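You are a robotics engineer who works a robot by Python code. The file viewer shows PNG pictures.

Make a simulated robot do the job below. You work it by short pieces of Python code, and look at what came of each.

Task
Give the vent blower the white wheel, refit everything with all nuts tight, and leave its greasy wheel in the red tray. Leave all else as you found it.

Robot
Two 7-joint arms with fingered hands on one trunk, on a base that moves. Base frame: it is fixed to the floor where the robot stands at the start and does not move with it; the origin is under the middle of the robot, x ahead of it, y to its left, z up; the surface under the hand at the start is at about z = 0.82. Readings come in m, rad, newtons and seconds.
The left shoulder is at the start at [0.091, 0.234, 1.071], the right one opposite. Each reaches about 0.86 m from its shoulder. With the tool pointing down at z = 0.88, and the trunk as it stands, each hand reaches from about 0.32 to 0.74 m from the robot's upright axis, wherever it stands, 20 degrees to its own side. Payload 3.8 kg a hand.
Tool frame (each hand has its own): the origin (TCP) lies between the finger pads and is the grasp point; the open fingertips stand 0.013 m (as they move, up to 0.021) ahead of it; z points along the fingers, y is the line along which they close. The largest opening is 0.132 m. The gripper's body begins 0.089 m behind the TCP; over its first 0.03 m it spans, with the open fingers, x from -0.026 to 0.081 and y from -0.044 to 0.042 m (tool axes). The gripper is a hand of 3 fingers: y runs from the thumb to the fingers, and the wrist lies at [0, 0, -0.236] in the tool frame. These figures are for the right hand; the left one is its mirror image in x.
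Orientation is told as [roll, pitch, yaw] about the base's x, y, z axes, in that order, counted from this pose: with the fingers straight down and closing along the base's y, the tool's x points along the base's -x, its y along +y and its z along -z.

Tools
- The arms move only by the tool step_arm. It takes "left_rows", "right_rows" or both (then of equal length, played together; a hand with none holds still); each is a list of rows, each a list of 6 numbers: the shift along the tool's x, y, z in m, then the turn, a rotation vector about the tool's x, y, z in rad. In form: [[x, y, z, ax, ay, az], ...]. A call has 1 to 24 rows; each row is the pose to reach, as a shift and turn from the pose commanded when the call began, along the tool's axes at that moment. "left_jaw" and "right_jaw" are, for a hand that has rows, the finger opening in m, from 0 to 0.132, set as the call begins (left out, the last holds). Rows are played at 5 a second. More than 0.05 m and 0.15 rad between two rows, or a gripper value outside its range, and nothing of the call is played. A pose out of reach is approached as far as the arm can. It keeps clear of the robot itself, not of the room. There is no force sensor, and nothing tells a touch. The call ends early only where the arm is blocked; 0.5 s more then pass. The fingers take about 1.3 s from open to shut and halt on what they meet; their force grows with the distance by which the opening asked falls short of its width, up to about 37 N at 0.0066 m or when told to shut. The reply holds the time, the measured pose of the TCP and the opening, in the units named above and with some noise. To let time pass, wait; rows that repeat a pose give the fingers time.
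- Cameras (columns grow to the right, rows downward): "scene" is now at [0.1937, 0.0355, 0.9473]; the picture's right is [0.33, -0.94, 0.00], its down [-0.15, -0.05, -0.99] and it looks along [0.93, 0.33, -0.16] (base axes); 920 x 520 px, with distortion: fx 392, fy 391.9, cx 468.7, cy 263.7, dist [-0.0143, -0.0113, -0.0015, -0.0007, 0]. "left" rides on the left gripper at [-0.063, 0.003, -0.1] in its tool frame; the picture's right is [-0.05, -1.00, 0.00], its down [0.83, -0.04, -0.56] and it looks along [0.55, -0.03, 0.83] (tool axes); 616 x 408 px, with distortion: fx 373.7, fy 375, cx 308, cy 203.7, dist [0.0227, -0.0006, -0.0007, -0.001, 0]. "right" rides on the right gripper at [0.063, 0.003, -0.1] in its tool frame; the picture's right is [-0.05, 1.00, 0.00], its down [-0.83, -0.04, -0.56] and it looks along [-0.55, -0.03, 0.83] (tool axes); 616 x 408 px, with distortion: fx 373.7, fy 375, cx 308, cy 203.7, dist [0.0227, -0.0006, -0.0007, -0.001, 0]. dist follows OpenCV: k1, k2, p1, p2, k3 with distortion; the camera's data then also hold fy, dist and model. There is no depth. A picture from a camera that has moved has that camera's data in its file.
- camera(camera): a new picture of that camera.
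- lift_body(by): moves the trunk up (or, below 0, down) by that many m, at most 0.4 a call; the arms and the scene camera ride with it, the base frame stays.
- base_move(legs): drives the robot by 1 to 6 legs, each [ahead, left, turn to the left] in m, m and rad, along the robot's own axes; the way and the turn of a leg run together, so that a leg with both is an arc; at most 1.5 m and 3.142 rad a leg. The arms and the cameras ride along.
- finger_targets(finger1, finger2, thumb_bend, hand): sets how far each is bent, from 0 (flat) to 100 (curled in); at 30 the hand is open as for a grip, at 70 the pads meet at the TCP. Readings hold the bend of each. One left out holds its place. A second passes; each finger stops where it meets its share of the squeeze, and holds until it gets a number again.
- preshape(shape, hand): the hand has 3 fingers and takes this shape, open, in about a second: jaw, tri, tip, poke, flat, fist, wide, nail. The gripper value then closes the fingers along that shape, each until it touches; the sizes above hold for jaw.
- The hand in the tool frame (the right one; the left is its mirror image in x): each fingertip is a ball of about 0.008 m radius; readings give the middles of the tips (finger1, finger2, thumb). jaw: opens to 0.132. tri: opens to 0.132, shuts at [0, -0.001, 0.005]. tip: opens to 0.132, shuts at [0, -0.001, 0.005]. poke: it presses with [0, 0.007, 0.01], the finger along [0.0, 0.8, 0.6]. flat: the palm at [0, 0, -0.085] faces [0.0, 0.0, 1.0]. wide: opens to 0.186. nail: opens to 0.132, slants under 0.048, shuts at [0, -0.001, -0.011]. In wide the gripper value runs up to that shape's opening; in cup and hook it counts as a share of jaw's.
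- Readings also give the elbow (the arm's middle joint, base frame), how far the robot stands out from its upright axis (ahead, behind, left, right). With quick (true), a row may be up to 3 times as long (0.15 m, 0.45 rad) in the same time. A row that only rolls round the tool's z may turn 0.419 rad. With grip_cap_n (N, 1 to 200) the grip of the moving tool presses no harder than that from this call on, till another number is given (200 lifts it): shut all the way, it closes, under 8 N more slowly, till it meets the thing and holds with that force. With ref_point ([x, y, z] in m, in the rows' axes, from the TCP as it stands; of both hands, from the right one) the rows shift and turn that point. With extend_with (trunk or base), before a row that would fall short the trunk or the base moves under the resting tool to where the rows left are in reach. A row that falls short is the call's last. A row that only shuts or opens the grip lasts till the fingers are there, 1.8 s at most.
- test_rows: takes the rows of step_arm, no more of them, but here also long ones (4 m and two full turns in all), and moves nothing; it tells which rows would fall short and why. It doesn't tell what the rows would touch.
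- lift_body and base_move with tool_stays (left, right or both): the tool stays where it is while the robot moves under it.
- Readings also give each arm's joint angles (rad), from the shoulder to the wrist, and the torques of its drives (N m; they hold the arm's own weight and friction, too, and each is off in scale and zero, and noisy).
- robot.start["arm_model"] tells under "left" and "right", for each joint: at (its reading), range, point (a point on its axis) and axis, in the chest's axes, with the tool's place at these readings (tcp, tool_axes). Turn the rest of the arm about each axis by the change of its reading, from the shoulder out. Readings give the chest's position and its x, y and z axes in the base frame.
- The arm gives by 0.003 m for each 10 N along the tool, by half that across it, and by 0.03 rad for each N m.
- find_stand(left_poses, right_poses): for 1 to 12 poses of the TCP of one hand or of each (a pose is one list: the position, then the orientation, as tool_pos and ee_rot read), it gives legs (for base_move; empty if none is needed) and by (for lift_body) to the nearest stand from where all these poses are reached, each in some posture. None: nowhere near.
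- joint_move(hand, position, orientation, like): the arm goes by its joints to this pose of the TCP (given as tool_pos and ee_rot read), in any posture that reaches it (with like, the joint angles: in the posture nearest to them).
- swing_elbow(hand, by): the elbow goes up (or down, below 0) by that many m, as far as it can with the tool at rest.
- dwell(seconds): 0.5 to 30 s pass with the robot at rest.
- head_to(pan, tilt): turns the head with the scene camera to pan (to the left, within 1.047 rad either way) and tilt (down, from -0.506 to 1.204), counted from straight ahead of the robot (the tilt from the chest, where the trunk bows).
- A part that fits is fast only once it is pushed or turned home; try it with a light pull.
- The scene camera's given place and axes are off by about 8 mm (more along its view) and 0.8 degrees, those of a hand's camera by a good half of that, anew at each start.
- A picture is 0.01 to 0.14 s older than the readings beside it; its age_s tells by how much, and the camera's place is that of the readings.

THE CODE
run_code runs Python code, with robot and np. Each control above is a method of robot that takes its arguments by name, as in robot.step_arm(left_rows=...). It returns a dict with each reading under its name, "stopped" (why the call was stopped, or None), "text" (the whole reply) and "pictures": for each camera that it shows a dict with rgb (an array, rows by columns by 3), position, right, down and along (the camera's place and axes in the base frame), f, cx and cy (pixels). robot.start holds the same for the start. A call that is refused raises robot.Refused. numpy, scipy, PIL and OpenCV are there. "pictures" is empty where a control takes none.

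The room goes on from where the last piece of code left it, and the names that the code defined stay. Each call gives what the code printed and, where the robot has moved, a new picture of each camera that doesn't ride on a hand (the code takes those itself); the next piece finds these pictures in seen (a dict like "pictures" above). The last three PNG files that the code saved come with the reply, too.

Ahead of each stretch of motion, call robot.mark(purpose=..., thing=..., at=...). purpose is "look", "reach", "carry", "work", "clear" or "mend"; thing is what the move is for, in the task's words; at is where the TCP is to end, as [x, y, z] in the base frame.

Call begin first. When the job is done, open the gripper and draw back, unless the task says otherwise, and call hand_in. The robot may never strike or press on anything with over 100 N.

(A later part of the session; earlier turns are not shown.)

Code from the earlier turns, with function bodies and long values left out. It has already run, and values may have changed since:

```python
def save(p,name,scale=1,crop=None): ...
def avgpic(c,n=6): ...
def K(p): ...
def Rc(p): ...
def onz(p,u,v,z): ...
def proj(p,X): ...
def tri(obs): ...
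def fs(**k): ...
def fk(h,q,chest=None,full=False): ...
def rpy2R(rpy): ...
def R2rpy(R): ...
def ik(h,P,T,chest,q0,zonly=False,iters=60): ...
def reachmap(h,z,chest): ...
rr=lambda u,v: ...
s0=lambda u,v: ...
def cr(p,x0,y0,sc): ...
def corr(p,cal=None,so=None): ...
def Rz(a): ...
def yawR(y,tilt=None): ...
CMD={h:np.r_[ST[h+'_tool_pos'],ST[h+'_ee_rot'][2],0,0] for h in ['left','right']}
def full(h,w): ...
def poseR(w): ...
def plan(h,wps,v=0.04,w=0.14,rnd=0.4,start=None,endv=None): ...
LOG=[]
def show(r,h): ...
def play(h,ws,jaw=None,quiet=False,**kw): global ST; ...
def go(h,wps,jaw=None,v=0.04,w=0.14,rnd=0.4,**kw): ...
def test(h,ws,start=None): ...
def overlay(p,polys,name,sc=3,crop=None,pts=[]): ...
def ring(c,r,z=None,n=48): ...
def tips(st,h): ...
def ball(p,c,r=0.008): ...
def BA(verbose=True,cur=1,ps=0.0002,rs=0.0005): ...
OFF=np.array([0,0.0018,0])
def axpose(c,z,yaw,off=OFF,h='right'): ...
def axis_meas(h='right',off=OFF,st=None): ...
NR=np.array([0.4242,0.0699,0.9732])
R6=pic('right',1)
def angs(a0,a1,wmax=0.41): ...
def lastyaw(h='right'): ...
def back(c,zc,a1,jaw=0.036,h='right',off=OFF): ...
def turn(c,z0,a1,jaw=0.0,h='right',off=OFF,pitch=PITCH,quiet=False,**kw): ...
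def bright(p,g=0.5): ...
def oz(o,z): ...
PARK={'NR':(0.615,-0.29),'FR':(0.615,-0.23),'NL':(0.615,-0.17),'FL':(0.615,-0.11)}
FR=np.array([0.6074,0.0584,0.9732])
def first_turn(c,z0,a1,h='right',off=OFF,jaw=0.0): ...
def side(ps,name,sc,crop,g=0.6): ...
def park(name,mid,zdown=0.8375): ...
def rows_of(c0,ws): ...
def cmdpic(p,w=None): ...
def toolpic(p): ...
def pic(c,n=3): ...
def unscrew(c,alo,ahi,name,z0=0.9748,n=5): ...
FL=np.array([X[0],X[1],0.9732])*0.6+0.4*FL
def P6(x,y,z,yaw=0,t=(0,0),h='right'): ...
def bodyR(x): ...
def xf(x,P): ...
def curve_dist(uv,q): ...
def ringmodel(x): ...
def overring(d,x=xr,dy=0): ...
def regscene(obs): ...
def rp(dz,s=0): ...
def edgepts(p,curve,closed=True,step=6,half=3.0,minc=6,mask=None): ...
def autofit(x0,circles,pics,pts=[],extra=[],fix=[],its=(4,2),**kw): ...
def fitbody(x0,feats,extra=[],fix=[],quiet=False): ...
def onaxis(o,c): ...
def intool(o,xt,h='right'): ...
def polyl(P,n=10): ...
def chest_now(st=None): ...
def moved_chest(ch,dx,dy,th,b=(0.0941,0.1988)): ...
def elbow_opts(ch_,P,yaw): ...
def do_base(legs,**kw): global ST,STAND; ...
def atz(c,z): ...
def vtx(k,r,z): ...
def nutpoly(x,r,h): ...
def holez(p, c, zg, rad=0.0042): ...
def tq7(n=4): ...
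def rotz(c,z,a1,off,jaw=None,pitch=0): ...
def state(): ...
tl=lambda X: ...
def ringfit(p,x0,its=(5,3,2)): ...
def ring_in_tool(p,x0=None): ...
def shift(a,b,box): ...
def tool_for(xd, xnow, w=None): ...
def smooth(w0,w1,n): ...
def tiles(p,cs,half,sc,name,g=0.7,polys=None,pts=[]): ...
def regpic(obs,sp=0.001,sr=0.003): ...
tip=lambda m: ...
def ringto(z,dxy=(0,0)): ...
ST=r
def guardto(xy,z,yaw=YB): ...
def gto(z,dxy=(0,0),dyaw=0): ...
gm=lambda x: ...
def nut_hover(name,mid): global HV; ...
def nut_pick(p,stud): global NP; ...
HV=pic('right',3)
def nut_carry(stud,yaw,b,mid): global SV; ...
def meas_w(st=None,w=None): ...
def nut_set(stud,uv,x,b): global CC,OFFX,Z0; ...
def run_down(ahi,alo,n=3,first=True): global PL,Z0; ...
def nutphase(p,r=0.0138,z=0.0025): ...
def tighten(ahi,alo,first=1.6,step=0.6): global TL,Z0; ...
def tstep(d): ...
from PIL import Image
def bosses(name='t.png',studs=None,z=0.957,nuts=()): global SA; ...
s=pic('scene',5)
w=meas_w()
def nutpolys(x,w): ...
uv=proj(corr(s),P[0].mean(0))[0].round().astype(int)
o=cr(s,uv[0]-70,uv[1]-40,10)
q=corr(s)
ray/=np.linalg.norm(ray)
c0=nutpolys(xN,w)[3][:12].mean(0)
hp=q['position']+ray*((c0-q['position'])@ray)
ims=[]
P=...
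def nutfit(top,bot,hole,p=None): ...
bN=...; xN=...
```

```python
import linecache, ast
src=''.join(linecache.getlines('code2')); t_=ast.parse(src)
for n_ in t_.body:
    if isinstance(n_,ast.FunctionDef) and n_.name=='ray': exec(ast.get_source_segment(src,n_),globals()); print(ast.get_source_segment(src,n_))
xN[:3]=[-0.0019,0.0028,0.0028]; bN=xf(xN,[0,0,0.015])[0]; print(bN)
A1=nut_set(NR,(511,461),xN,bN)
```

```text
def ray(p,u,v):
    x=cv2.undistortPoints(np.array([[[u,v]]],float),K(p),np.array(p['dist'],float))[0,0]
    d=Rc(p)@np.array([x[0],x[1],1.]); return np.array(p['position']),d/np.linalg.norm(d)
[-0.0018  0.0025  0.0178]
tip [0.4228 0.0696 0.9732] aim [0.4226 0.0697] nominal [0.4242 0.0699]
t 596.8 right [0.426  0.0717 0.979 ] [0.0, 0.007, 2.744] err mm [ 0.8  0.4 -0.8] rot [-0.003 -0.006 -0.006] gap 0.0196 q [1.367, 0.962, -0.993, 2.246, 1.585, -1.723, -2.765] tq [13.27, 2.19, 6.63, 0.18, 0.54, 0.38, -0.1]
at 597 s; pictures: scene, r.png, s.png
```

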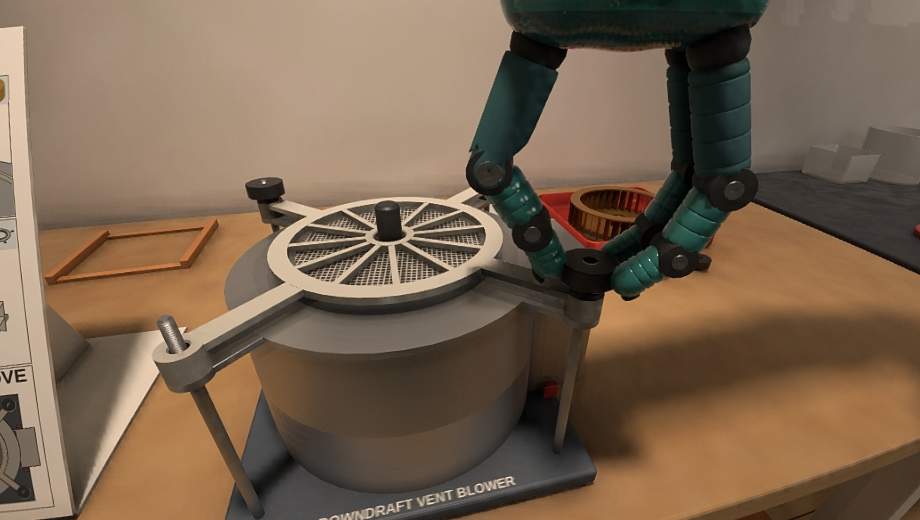

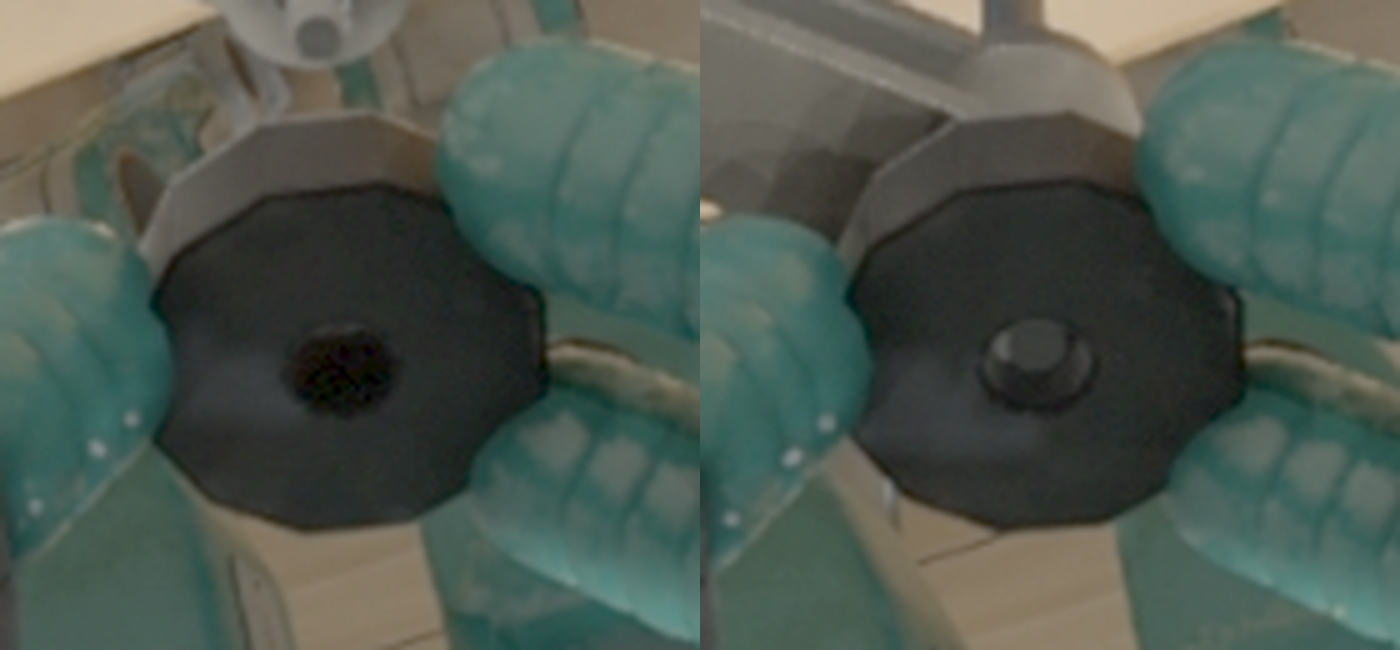

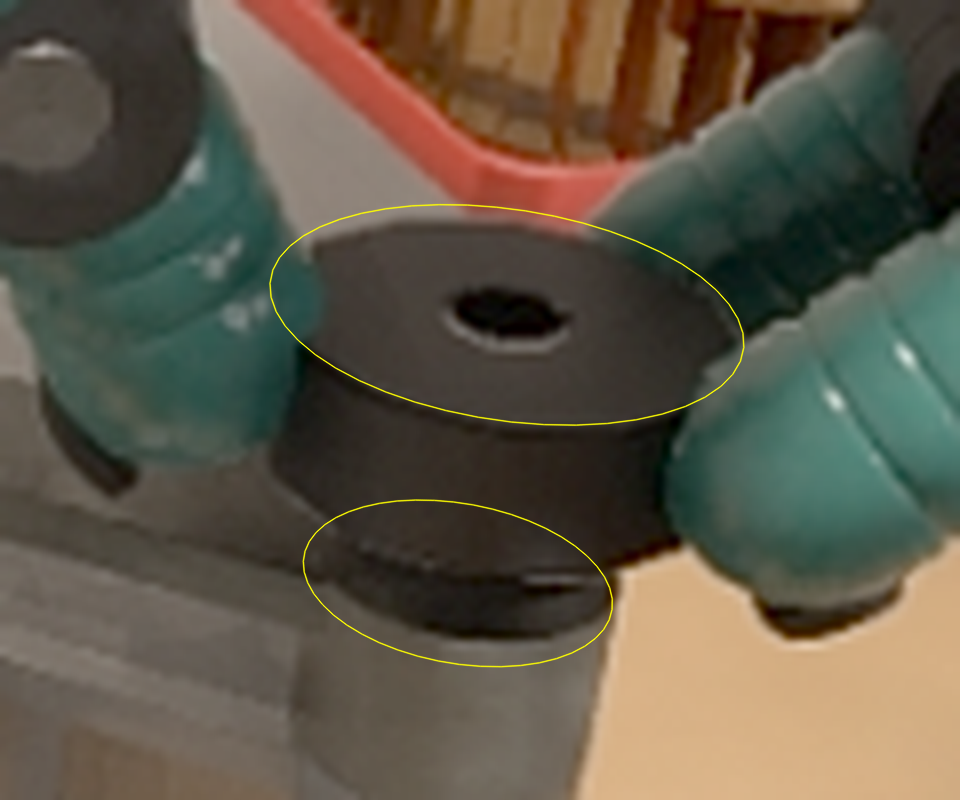

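```python
CC=np.array([0.4232,0.0698])
run_down(2.75,-3.0,3,first=True); state()
s=pic('scene',4); uv=proj(corr(s),np.r_[NR[:2],0.97])[0].round().astype(int)
overlay(bright(s,0.6),[ring(NR,0.0138,0.972),ring(NR,0.0095,0.957)],'s.png',8,(uv[0]-60,uv[1]-50,uv[0]+60,uv[1]+50))
```

```text
t 600.4 right [0.4253 0.0717 0.9785] [0.007, 0.005, -3.004] err mm [ 0.8 -0.8  0.4] rot [-0.006 -0.006 -0.004] gap 0.019 q [1.395, 0.972, -1.038, 2.244, 1.592, -1.689, 2.986] tq [12.79, 2.04, 6.14, -0.79, 0.12, 0.79, -0.11]  
Traceback (most recent call last):
  File "code159", line 3, in <module>
    run_down(2.75,-3.0,3,first=True); state()
    ~~~~~~~~^^^^^^^^^^^^^^^^^^^^^^^^
  File "code146", line 6, in run_down
    Z0=max(Z0,0.9752); back(CC,Z0,ahi,jaw=0.036,off=OFFB); turn(CC,Z0,alo,jaw=0.012,off=OFFB,pitch=PITCH); Z0-=PITCH*(ahi-alo)/6.283; PL.append(pic('right',2))
                       ~~~~^^^^^^^^^^^^^^^^^^^^^^^^^^^^^^
  File "code20", line 8, in back
    return play(h,[CMD[h].copy()]+[axpose(c,zc,a,off,h) for a in angs(a0,a1)],jaw=jaw,quiet=True)
  File "code13", line 43, in play
    r=robot.step_arm(**a,**kw); ST=r; LOG.append(r); CMD[h]=part[-1].copy()
Refused: row 2 steps farther than a row can; nothing moved
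at 600 s; pictures: scene
```

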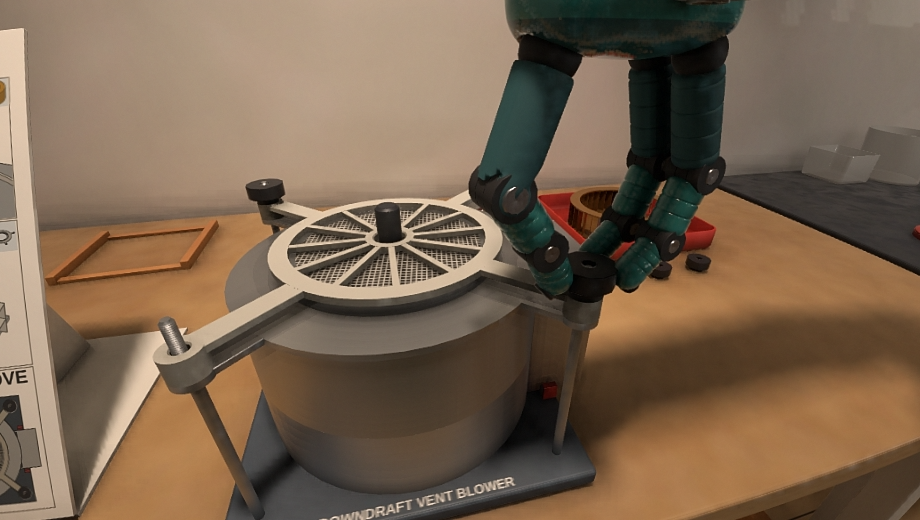

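```python
def back(c,zc,a1,jaw=0.036,h='right',off=OFF):
    a0=lastyaw(h); pre=[]
    if np.linalg.norm(axpose(c,zc,a0,off,h)[:3]-CMD[h][:3])>0.0008:
        a0=a0+0.13*np.sign(a1-a0); pre=[axpose(c,zc,a0,off,h)]
    return play(h,[CMD[h].copy()]+pre+[axpose(c,zc,a,off,h) for a in angs(a0,a1)],jaw=jaw,quiet=True)
print(Z0)
run_down(2.75,-3.0,2,first=False); state()
s=pic('scene',4); uv=proj(corr(s),np.r_[NR[:2],0.97])[0].round().astype(int)
overlay(bright(s,0.6),[ring(NR,0.0138,0.972),ring(NR,0.0095,0.957)],'s.png',8,(uv[0]-60,uv[1]-50,uv[0]+60,uv[1]+50))
```

```text
0.9780848320865828
t 609.8 right [0.4231 0.0718 0.9765] [0.001, 0.005, -3.005] err mm [ 0.3 -0.2 -1.1] rot [-0.    -0.005 -0.005] gap 0.0207 q [1.384, 0.972, -1.03, 2.251, 1.59, -1.693, 2.99] tq [14.5, 2.49, 7.4, 0.52, 0.46, 0.26, -0.05]  
t 619.1 right [0.4225 0.0714 0.9753] [0.007, 0.003, -2.999] err mm [-0.3 -0.6 -1.4] rot [-0.007 -0.004  0.001] gap 0.0201 q [1.381, 0.969, -1.033, 2.251, 1.583, -1.693, 2.986] tq [14.15, 2.29, 6.85, -0.46, -0.18, 0.74, -0.04]  
yaw cmd -3.00 lag 0.001 tq7 -0.04 gap 0.0201 z 0.9753 [14.15, 2.29, 6.85, -0.46, -0.18, 0.74, -0.04]
at 619 s; pictures: scene, r.png, s.png
```

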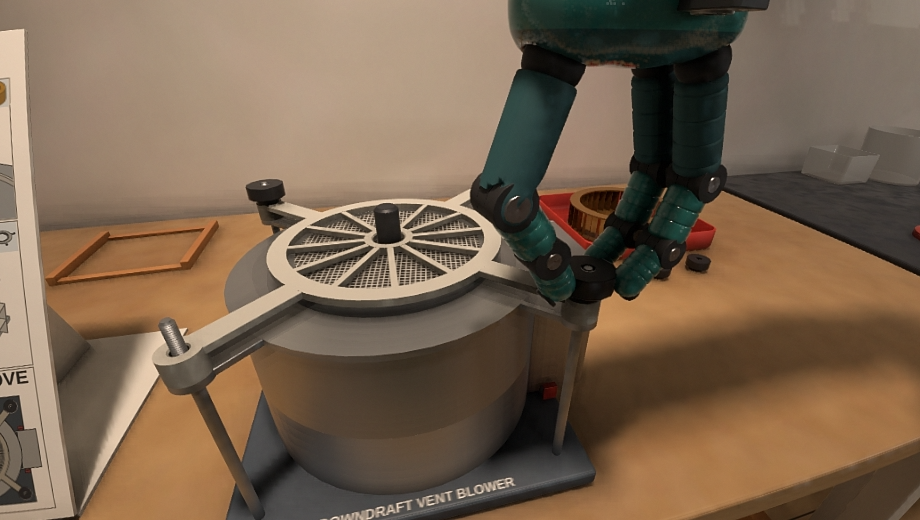

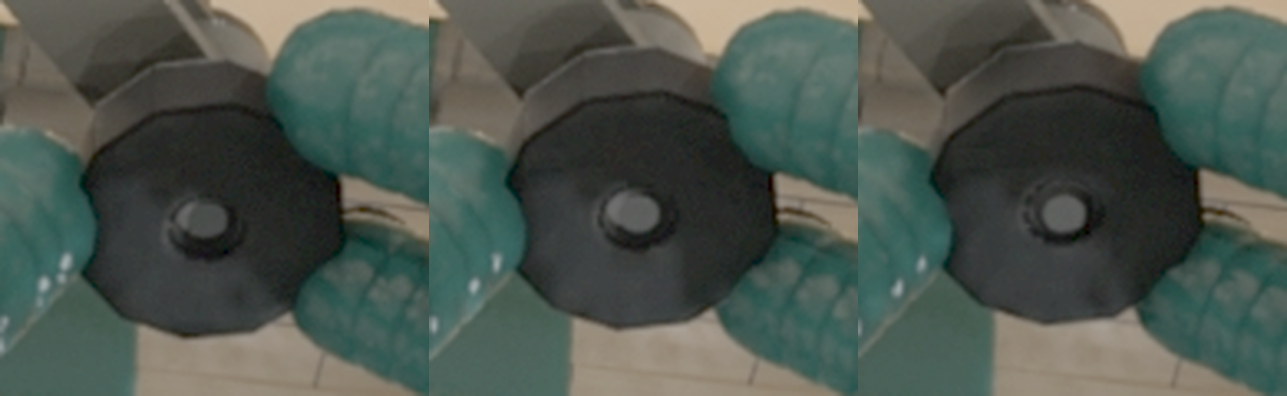

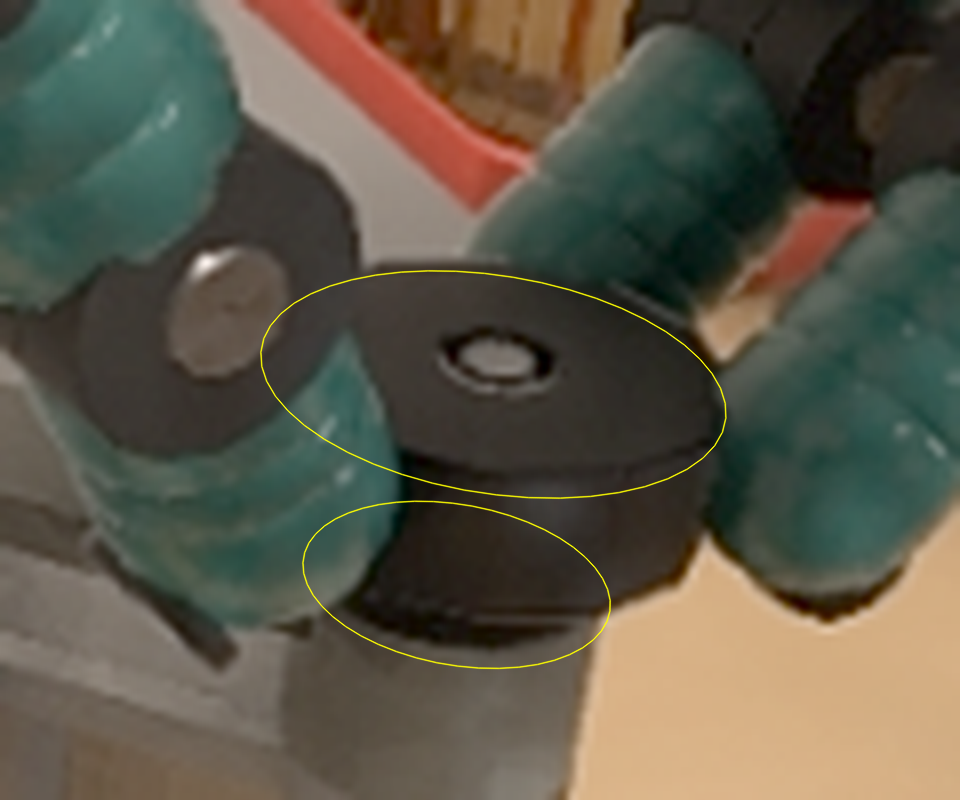

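```python
run_down(2.75,-3.0,1,first=False); state()
tighten(2.75,-3.0,first=2.0,step=0.6)
bosses(nuts=(FL,NR))
```

```text
t 627.8 right [0.4237 0.0726 0.9749] [0.003, 0.008, -3.001] err mm [ 0.9  0.6 -0.8] rot [-0.002 -0.008 -0.001] gap 0.0214 q [1.382, 0.976, -1.033, 2.257, 1.583, -1.686, 2.988] tq [13.1, 3.21, 6.49, 0.01, 0.22, 0.47, -0.13]  
yaw cmd -3.00 lag -0.001 tq7 -0.13 gap 0.0214 z 0.9749 [13.1, 3.21, 6.49, 0.01, 0.22, 0.47, -0.13]
yaw cmd 0.75 lag -0.005 tq7 -0.01 gap 0.0186 z 0.9731 [12.94, 4.13, 6.76, 0.87, 1.16, -0.53, -0.01]
    nut angle mod 30deg 0.096 [1.15 2.4  1.78 0.13]
yaw cmd 0.15 lag -0.008 tq7 0.02 gap 0.0187 z 0.9741 [13.11, 3.24, 6.72, 1.58, 1.38, 0.02, 0.02]
    nut angle mod 30deg 0.040 [0.46 2.27 2.68 0.1 ]
yaw cmd -0.45 lag -0.004 tq7 0.02 gap 0.0187 z 0.9734 [13.15, 2.96, 7.51, 0.65, 1.08, 0.65, 0.02]
    nut angle mod 30deg 0.475 [1.63 2.64 1.   0.12]
yaw cmd -1.05 lag 0.001 tq7 0.09 gap 0.0187 z 0.9737 [13.87, 1.68, 7.03, 0.43, 0.65, 0.66, 0.09]
    nut angle mod 30deg 0.422 [1.57 2.64 1.   0.1 ]
at 637 s; pictures: scene, r.png, t.png
```

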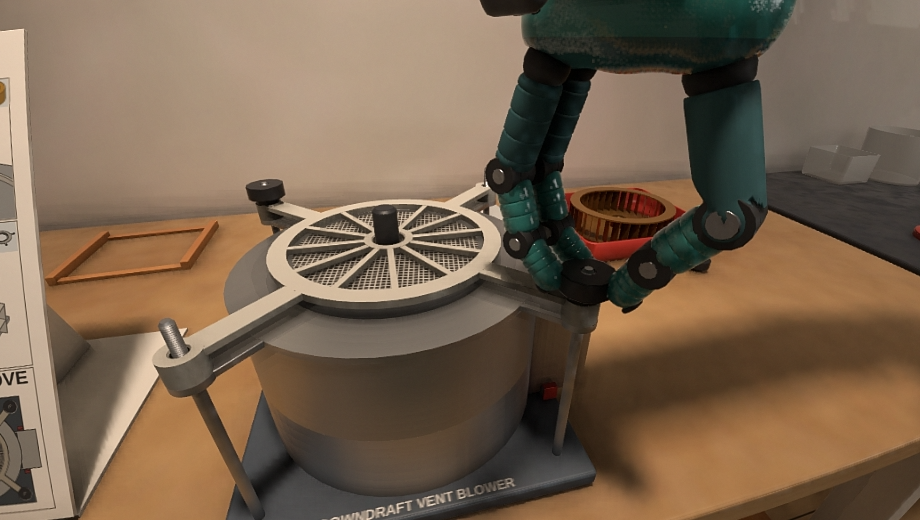

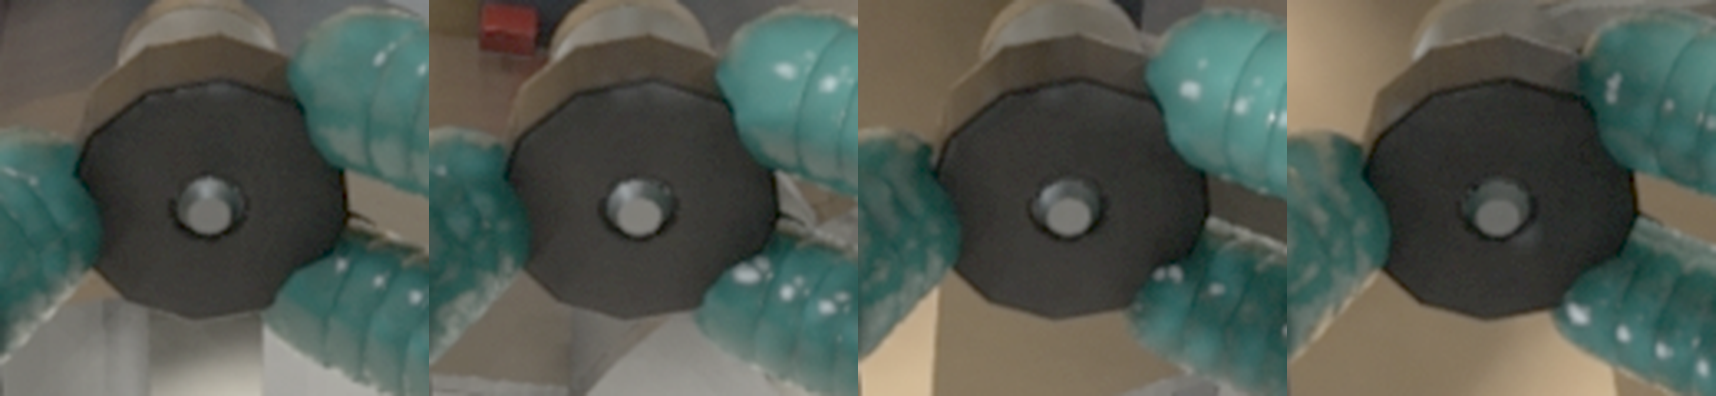

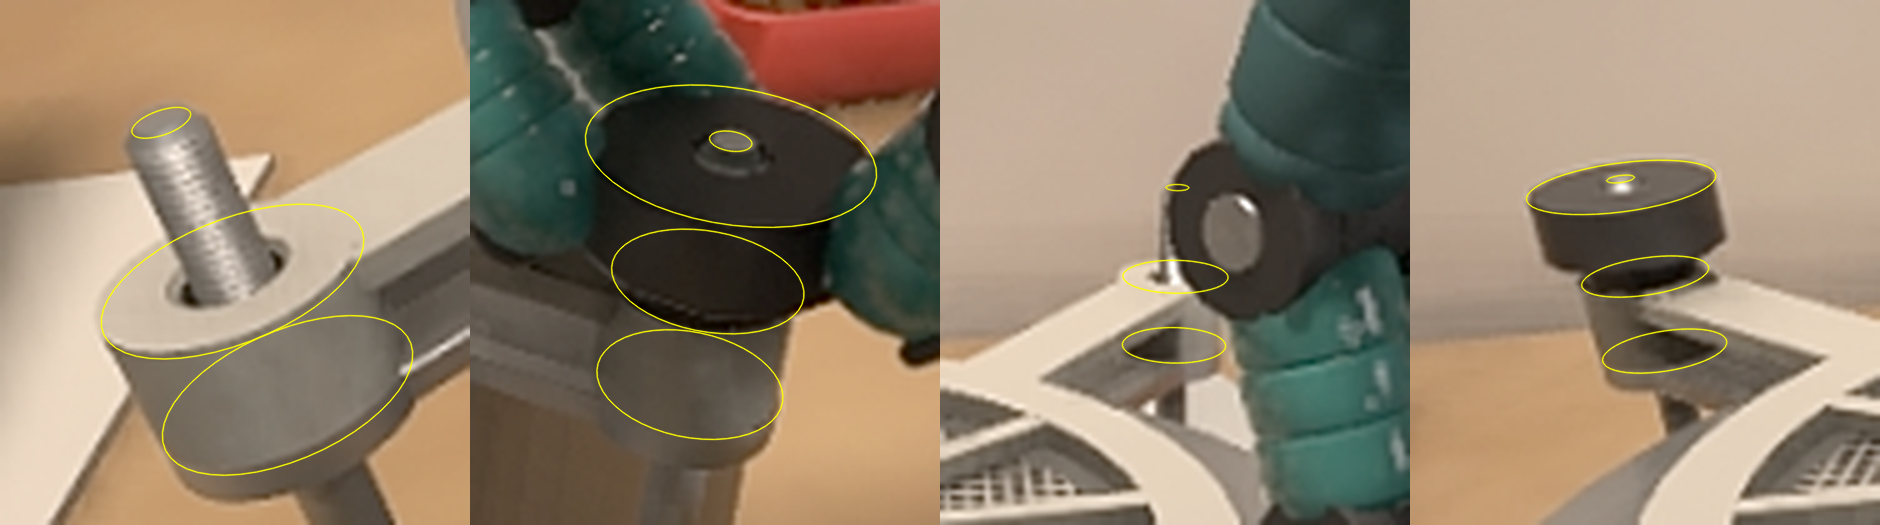

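```python
def finish(alo,step=0.35,tmax=0.26):
    global TL
    ph0=nutphase(TL[-1])[1][3]
    while CMD['right'][3]-step>=alo-1e-6:
        v=tstep(step); d=(v[3]-ph0+np.pi/12)%(np.pi/6)-np.pi/12
        print('    slip so far %.2f'%d)
        if ST['right_joint torques'][6]>tmax or abs(d)>0.15: break
    side(TL[-4:],'r.png',3.3,(265,135,395,255),0.5)
finish(-3.0,0.3)
bosses(nuts=(FL,NR))
```

```text
yaw cmd -1.35 lag -0.002 tq7 0.14 gap 0.0191 z 0.9731 [14.48, 1.95, 7.48, -0.38, 0.07, 1.0, 0.14]
    nut angle mod 30deg 0.125 [1.49 2.54 1.01 0.09]
    slip so far -0.01
yaw cmd -1.65 lag 0.004 tq7 0.20 gap 0.0191 z 0.9742 [14.08, 2.26, 7.79, -0.52, -0.01, 0.9, 0.2]
    nut angle mod 30deg 0.384 [1.46 2.59 1.06 0.06]
    slip so far -0.04
yaw cmd -1.95 lag 0.004 tq7 0.39 gap 0.0191 z 0.9724 [14.81, 2.79, 7.66, -1.4, -0.31, 0.85, 0.39]
    nut angle mod 30deg 0.098 [1.51 2.55 0.92 0.05]
    slip so far -0.05
at 640 s; pictures: scene, r.png, t.png
```

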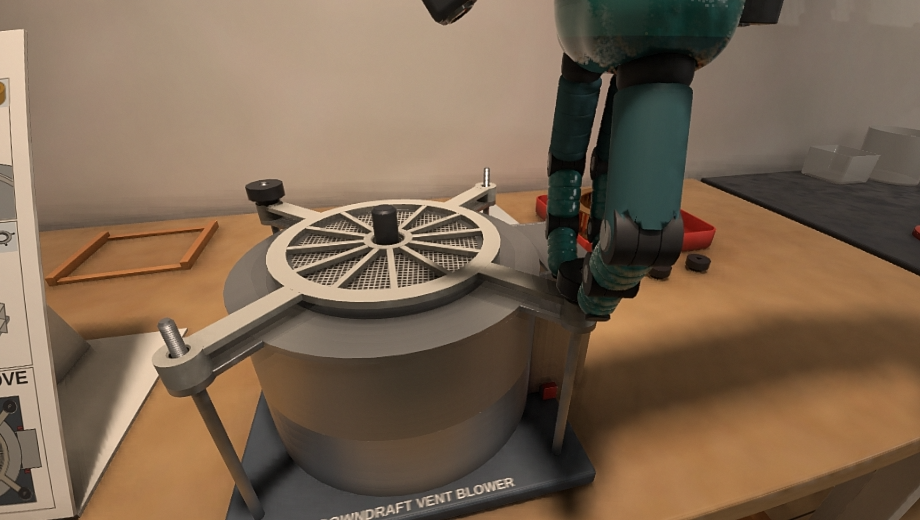

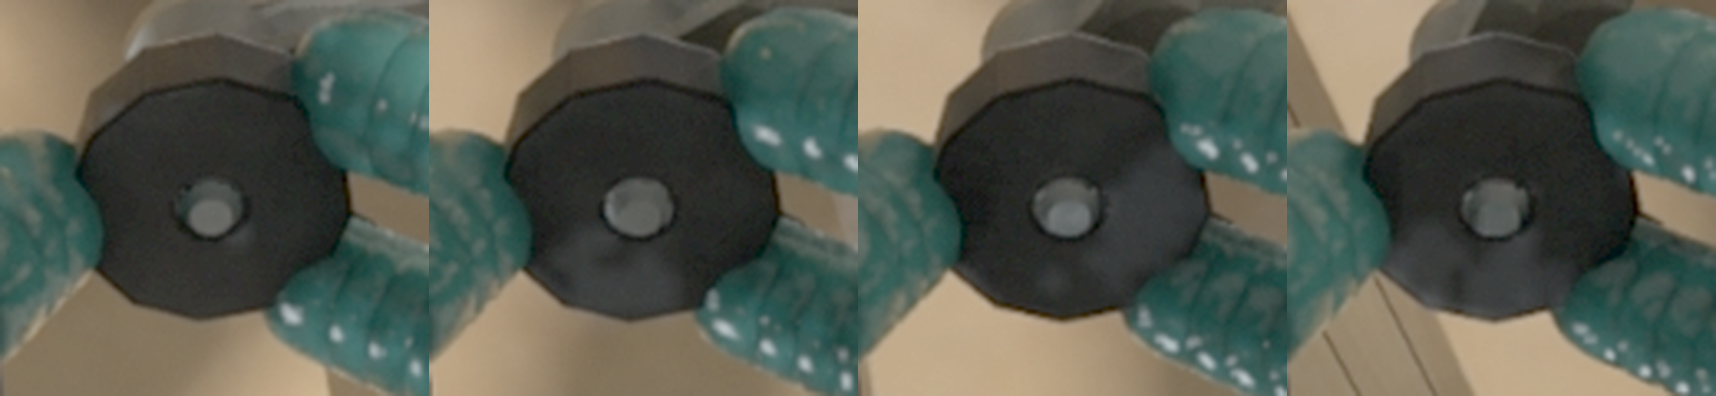

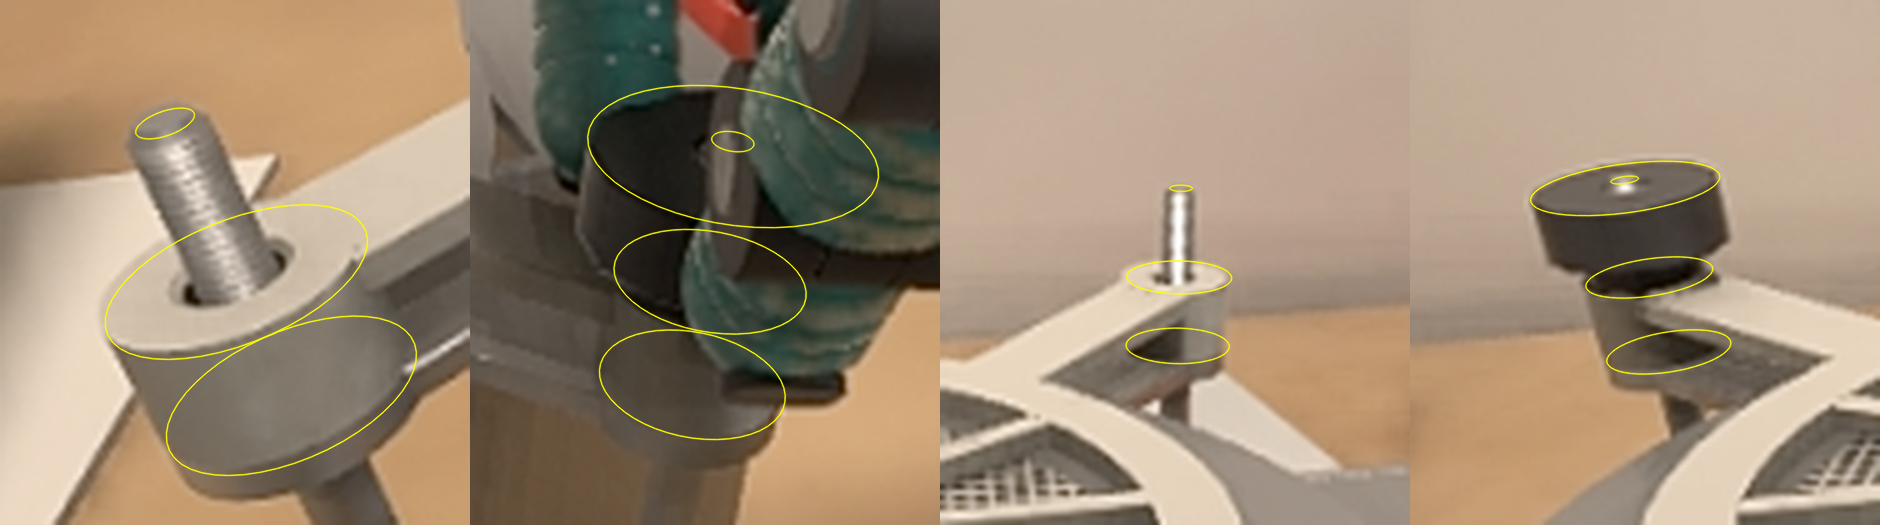

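```python
v=tstep(0.15)
side(TL[-3:],'r.png',3.3,(265,135,395,255),0.5)
```

```text
yaw cmd -2.10 lag 0.009 tq7 0.36 gap 0.0191 z 0.9724 [14.63, 2.72, 7.36, -1.08, -0.2, 0.83, 0.36]
    nut angle mod 30deg 0.485 [1.52 2.62 0.82 0.04]
at 640 s; pictures: scene, r.png
```

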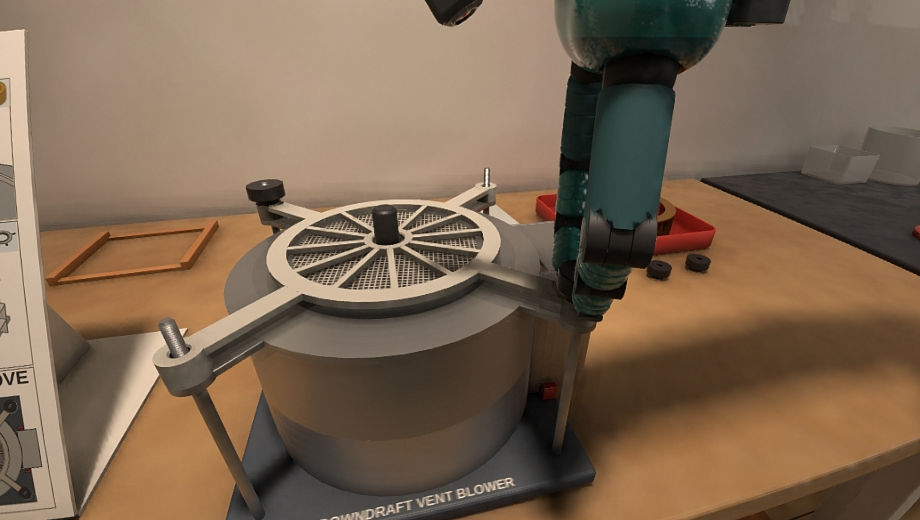

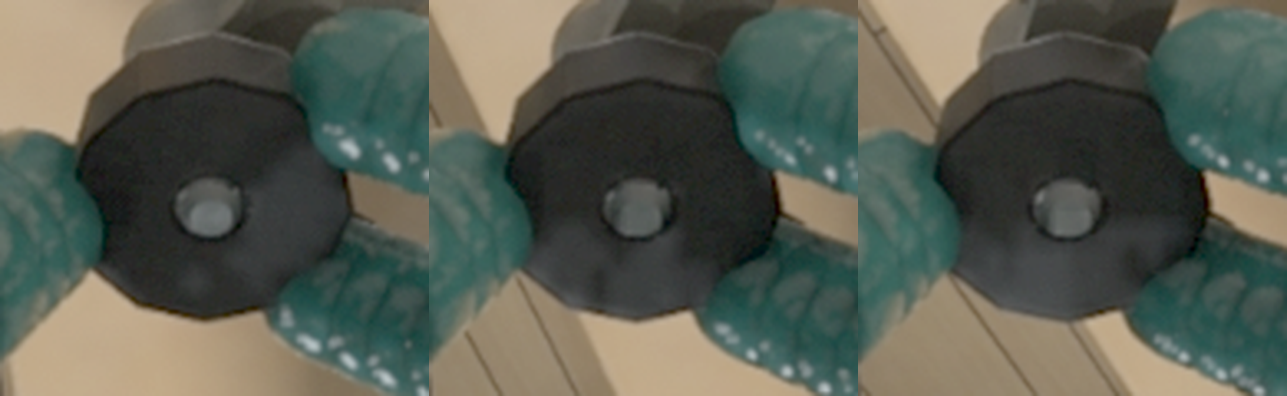

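```python
for k in ['R2','R3','R4','R5','R6','R7','R8','R9','R10','R11','R12','R13','R14','R15','R16']:
    p_=globals()[k]; st=p_.get('st')
    if st: print(k, np.round(st['right_tool_pos'],4), np.round(st['right_ee_rot'],2), st['right_finger_gap'], st['right_joint torques'][6])
for i,r_ in enumerate(LOG[:40]): print(i, r_['text'].split('\n')[0][:30], np.round(r_['right_tool_pos'],4), np.round(r_['right_ee_rot'][2],2), r_['right_finger_gap'], r_['right_joint torques'][6])
```

```text
R3 [0.4752 0.1185 1.1293] [ 0.    0.   -1.45] 0.132 -0.04
R4 [0.4251 0.0702 1.0286] [ 0.   0.  -2.8] 0.0498 -0.16
R5 [0.4231 0.071  0.9747] [ 0.   0.  -2.9] 0.0353 -0.05
R6 [0.4224 0.0732 0.9744] [ 0.01  0.   -2.9 ] 0.0202 -0.12
R7 [0.4225 0.0711 0.9753] [ 0.01  0.   -2.14] 0.0201 -0.15
R8 [0.4251 0.072  0.9792] [0.   0.   2.75] 0.0222 -0.1
R9 [0.4254 0.0724 0.9814] [-0.    0.    2.75] 0.0222 -0.02
R10 [ 0.6151 -0.2912  0.839 ] [-0. -0. -0.] 0.022 -0.12
R11 [ 0.6147 -0.2913  0.8638] [-0. -0. -0.] 0.0408 -0.18
R12 [0.6071 0.0611 1.0061] [-0. -0. -3.] 0.0408 -0.1
R13 [0.6087 0.0606 0.9784] [-0.  -0.   2.3] 0.0217 -0.16
R14 [0.6087 0.0606 0.984 ] [-0.  -0.   2.3] 0.0217 -0.02
R15 [0.4337 0.2557 1.0055] [ 0.   0.  -2.5] 0.0402 -0.16
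R16 [0.6184 0.2425 1.0048] [-0.   0.  -2.8] 0.0406 -0.17
0 clock: 10.4 [0.4752 0.1185 1.1293] -1.45 0.132 -0.04
1 clock: 12.9 [0.4251 0.0702 1.0286] -2.8 0.0498 -0.16
2 clock: 14.2 [0.4231 0.071  0.9747] -2.9 0.0353 -0.05
3 clock: 16.1 [0.4224 0.0732 0.9744] -2.9 0.0202 -0.12
4 clock: 17.6 [0.4225 0.0711 0.9753] -2.14 0.0201 -0.15
5 clock: 20.6 [0.425  0.0722 0.976 ] 2.7 0.02 -0.13
6 clock: 25.6 [0.4228 0.0712 0.9768] -3.0 0.0352 -0.08
7 clock: 29.9 [0.4255 0.072  0.9764] 2.75 0.0238 -0.15
8 clock: 34.3 [0.4237 0.0716 0.9765] -3.0 0.0363 -0.12
9 clock: 38.5 [0.4248 0.0702 0.9767] 2.75 0.0212 -0.09
10 clock: 43.2 [0.4243 0.0727 0.9768] -3.0 0.0368 -0.09
11 clock: 47.3 [0.4247 0.0715 0.9783] 2.75 0.0208 -0.07
12 clock: 51.8 [0.4238 0.0726 0.978 ] -3.01 0.0356 -0.16
13 clock: 55.8 [0.4251 0.072  0.9792] 2.75 0.0222 -0.1
14 clock: 56.4 [0.4254 0.0724 0.9814] 2.75 0.0222 -0.02
15 clock: 61.5 [ 0.6151 -0.2912  0.839 ] -0.0 0.022 -0.12
16 clock: 63.4 [ 0.6147 -0.2913  0.8638] -0.0 0.0408 -0.18
17 clock: 68.4 [0.6071 0.0611 1.0061] -3.0 0.0408 -0.1
18 clock: 70.1 [0.608  0.0597 0.9748] 2.73 0.0358 -0.12
19 clock: 74.9 [0.6098 0.0612 0.9751] 2.16 0.0191 -0.16
20 clock: 79.4 [0.6075 0.0594 0.9749] 2.73 0.0366 -0.15
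21 clock: 83.5 [0.6085 0.0602 0.9755] 2.15 0.022 -0.11
22 clock: 88.1 [0.6075 0.0609 0.9766] 2.73 0.0373 -0.1
23 clock: 92.5 [0.6088 0.0596 0.9774] 2.15 0.0183 -0.09
24 clock: 97.8 [0.6088 0.0594 0.9778] 2.68 0.035 -0.07
25 clock: 102.2 [0.6085 0.06   0.9787] 2.3 0.0203 -0.14
26 clock: 102.6 [0.6085 0.0599 0.979 ] 2.3 0.0203 -0.09
27 clock: 106.6 [0.6075 0.0608 0.9782] 2.68 0.0378 -0.08
28 clock: 110.9 [0.6087 0.0606 0.9784] 2.3 0.0217 -0.16
29 clock: 111.3 [0.6087 0.0606 0.984 ] 2.3 0.0217 -0.02
30 clock: 115.8 [ 0.6137 -0.2318  0.8369] 0.0 0.0217 -0.11
31 clock: 117.6 [ 0.614  -0.2318  0.8625] 0.0 0.0399 -0.09
32 clock: 122.1 [0.4337 0.2557 1.0055] -2.5 0.0402 -0.16
33 clock: 123.3 [0.4345 0.2543 0.9738] -2.85 0.0362 -0.08
34 clock: 128.1 [0.4347 0.2551 0.9733] 2.9 0.02 -0.12
35 clock: 132.6 [0.4344 0.2567 0.9765] -2.86 0.0363 -0.15
36 clock: 136.8 [0.4362 0.2564 0.9762] 2.9 0.0199 -0.13
37 clock: 141.3 [0.4332 0.2547 0.9761] -2.85 0.0367 -0.11
38 clock: 145.3 [0.4345 0.2554 0.9766] 2.9 0.0226 -0.16
39 clock: 149.7 [0.4331 0.2553 0.9769] -2.85 0.0364 -0.12
at 640 s; pictures: none, as the robot has not moved
```

```python
now=pic('right',6)
side([R6,now],'r.png',9,(280,150,385,255),0.5)
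print(nutphase(R6),nutphase(now))
for i,r_ in enumerate(LOG[40:62]): print(i+40, r_['text'].split('\n')[0][:30], np.round(r_['right_tool_pos'],4), np.round(r_['right_ee_rot'][2],2), r_['right_finger_gap'], r_['right_joint torques'][6])
```

```text
(np.float64(0.46056588959087896), array([-0.0684,  2.1608,  1.6104,  0.3076])) (np.float64(0.48486028230488787), array([1.5181, 2.6171, 0.8253, 0.0421]))
40 clock: 153.8 [0.4349 0.2555 0.9779] 2.9 0.0211 -0.12
41 clock: 158.2 [0.4335 0.2556 0.979 ] -2.85 0.0372 -0.09
42 clock: 162.3 [0.4349 0.2536 0.9789] 2.9 0.0229 -0.13
43 clock: 163.0 [0.4346 0.2562 0.9815] 2.9 0.0229 -0.07
44 clock: 168.2 [ 0.6144 -0.172   0.841 ] 0.0 0.0229 -0.16
45 clock: 168.6 [ 0.6146 -0.1714  0.8382] 0.0 0.0229 -0.05
46 clock: 170.5 [ 0.6143 -0.1703  0.8623] 0.0 0.0408 -0.11
47 clock: 175.4 [0.6184 0.2425 1.0048] -2.8 0.0406 -0.17
48 clock: 177.0 [0.6189 0.2435 0.9749] 2.83 0.0352 -0.06
49 clock: 181.9 [0.62   0.2433 0.9745] 2.31 0.0193 -0.15
50 clock: 186.4 [0.6182 0.2447 0.9749] 2.83 0.0364 -0.18
51 clock: 190.4 [0.62   0.2434 0.9751] 2.31 0.0221 -0.13
52 clock: 195.0 [0.6188 0.2448 0.9769] 2.83 0.0346 -0.16
53 clock: 199.3 [0.6189 0.245  0.9774] 2.31 0.0229 -0.1
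54 clock: 203.8 [0.6182 0.2434 0.978 ] 2.83 0.0346 -0.11
55 clock: 208.1 [0.6199 0.2441 0.9771] 2.3 0.0235 -0.06
56 clock: 212.6 [0.6177 0.244  0.9793] 2.83 0.0362 -0.08
57 clock: 216.6 [0.6195 0.2448 0.9788] 2.3 0.0226 -0.12
58 clock: 217.3 [0.6191 0.2448 0.9835] 2.3 0.0226 -0.08
59 clock: 221.8 [ 0.616  -0.1115  0.837 ] 0.0 0.0227 -0.15
60 clock: 223.7 [ 0.6159 -0.1099  0.8628] 0.0 0.0398 -0.1
61 clock: 226.6 [0.5209 0.1553 1.0141] 0.0 0.0353 -0.1
at 640 s; pictures: r.png
```

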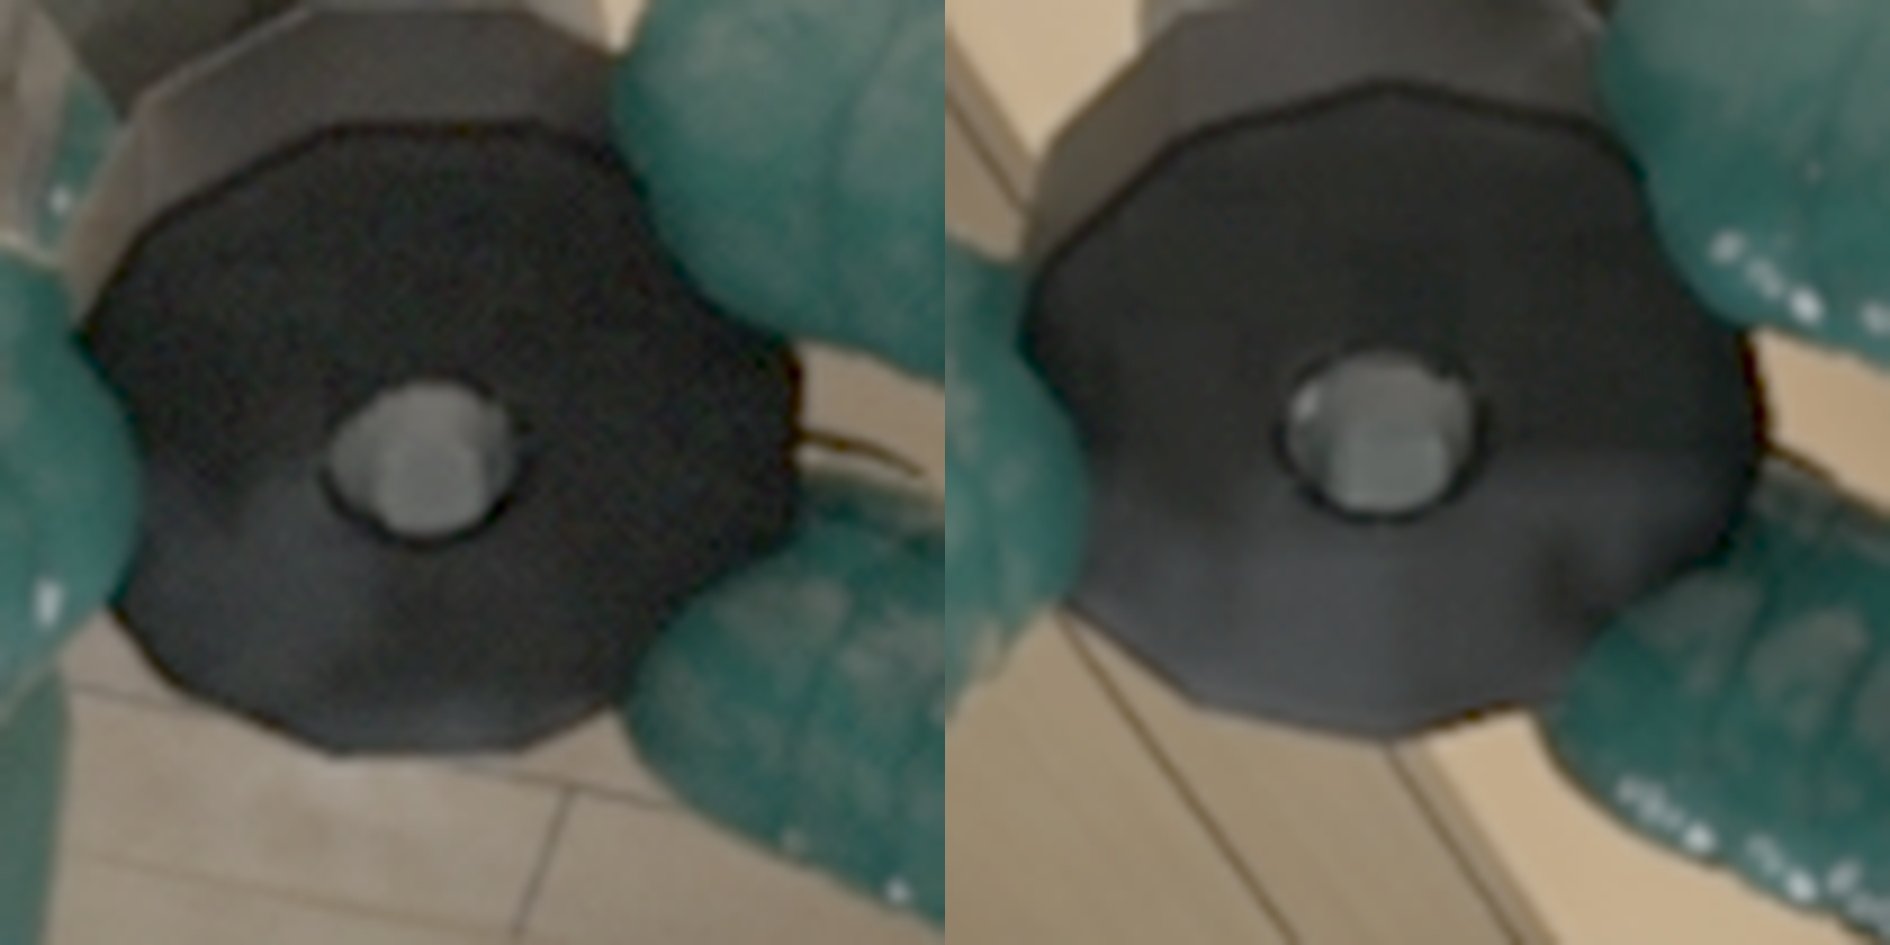

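```python
AX={'NR':CC.copy(),'FL':np.array([0.6176,0.2423])}
robot.mark(purpose='clear',thing='black nut',at=[CC[0],CC[1],1.005])
c=CMD['right'].copy()
play('right',[c,c+[0,0,.008,0,0,0],c+[0,0,.03,0,0,0]],jaw=0.036)
nut_hover('FR',[[0.45,0.02,1.035,-1.75],[0.585,-0.19,1.0,-0.1]])
```

```text
t 642.2 right [0.4208 0.072  1.0052] [0.008, -0.002, -2.098] err mm [-0.4  1.1 -0.5] rot [-0.006 -0.006  0.002] gap 0.0372 q [1.422, 0.977, -0.976, 2.246, 1.662, -1.735, 2.093] tq [13.13, 2.84, 6.52, -0.97, 0.08, 0.2, -0.05]  
t 646.6 right [ 0.6154 -0.2308  0.8686] [0.001, -0.006, 0.297] err mm [-0.   0.9  0.2] rot [ 0.003 -0.005 -0.003] gap 0.0372 q [1.059, 1.157, -0.92, 1.253, 1.435, -1.477, -1.581] tq [14.15, 8.52, 6.67, 0.77, -0.01, 0.27, -0.11]
at 647 s; pictures: scene, r.png
```

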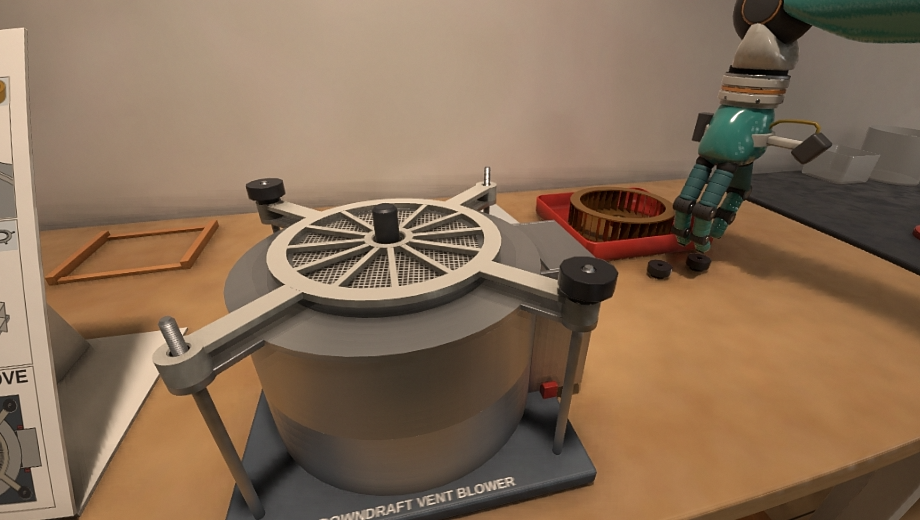

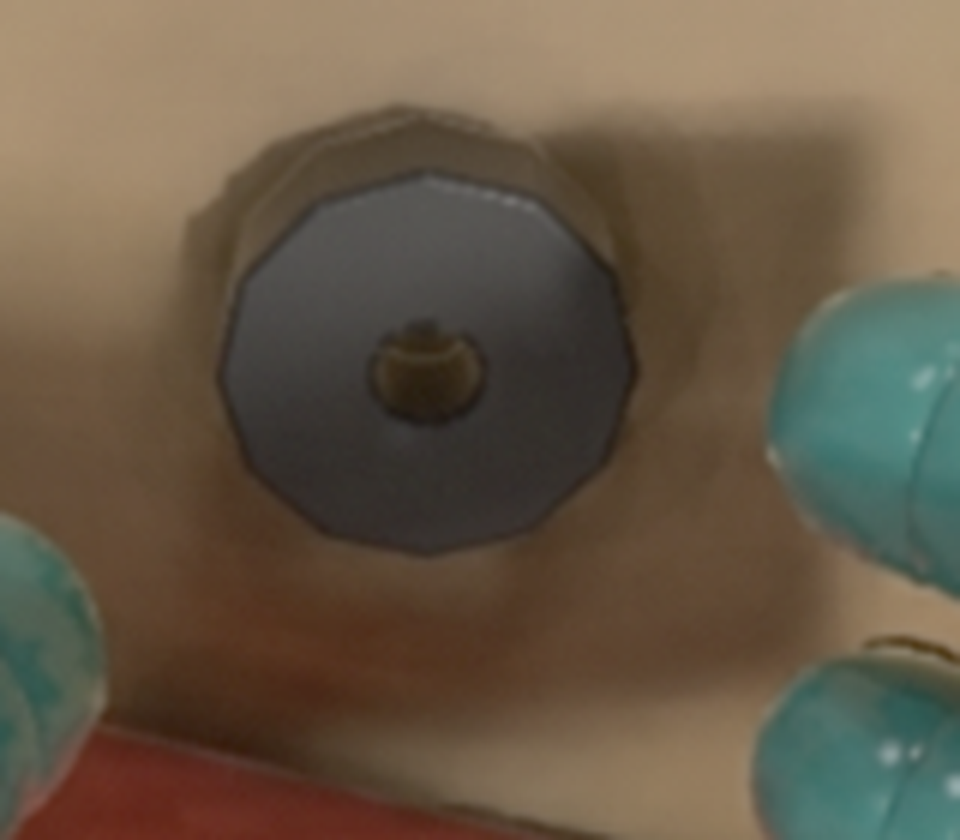

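```python
p=oz(cr(cmdpic(HV),250,90,6)(428,373),0.8335); print(p)
assert np.linalg.norm(p[:2]-np.array(PARK['FR'][:2]))<0.008
nut_pick(p,FR)
```

```text
[ 0.6138 -0.2312  0.8335]
t 647.8 right [ 0.6146 -0.2322  0.8352] [0.001, -0.006, 0.297] err mm [ 0.2  1.1 -1. ] rot [ 0.003 -0.005 -0.003] gap 0.0372 q [1.035, 1.131, -0.962, 1.215, 1.428, -1.407, -1.597] tq [14.33, 7.92, 7.11, 0.67, 0.05, 0.3, -0.08]  
t 649.3 right [ 0.6145 -0.2319  0.8356] [-0.001, -0.006, 0.297] err mm [ 0.1  1.4 -0.6] rot [ 0.001 -0.006 -0.003] gap 0.0209 q [1.035, 1.131, -0.962, 1.216, 1.428, -1.407, -1.595] tq [14.55, 8.82, 6.75, 0.13, 0.04, 0.2, -0.13]  
t 650.3 right [ 0.6159 -0.2321  0.8558] [-0.001, -0.008, 0.297] err mm [ 1.5  1.2 -0.4] rot [ 0.001 -0.008 -0.003] gap 0.0208 q [1.054, 1.155, -0.948, 1.243, 1.44, -1.442, -1.587] tq [14.85, 7.93, 6.84, 0.16, 0.2, 0.14, -0.17]  
[[0.0127, 0.017, 0.0051], [-0.0126, 0.0174, 0.0053], [-0.0002, -0.0182, 0.0031]]
at 650 s; pictures: scene, r.png
```

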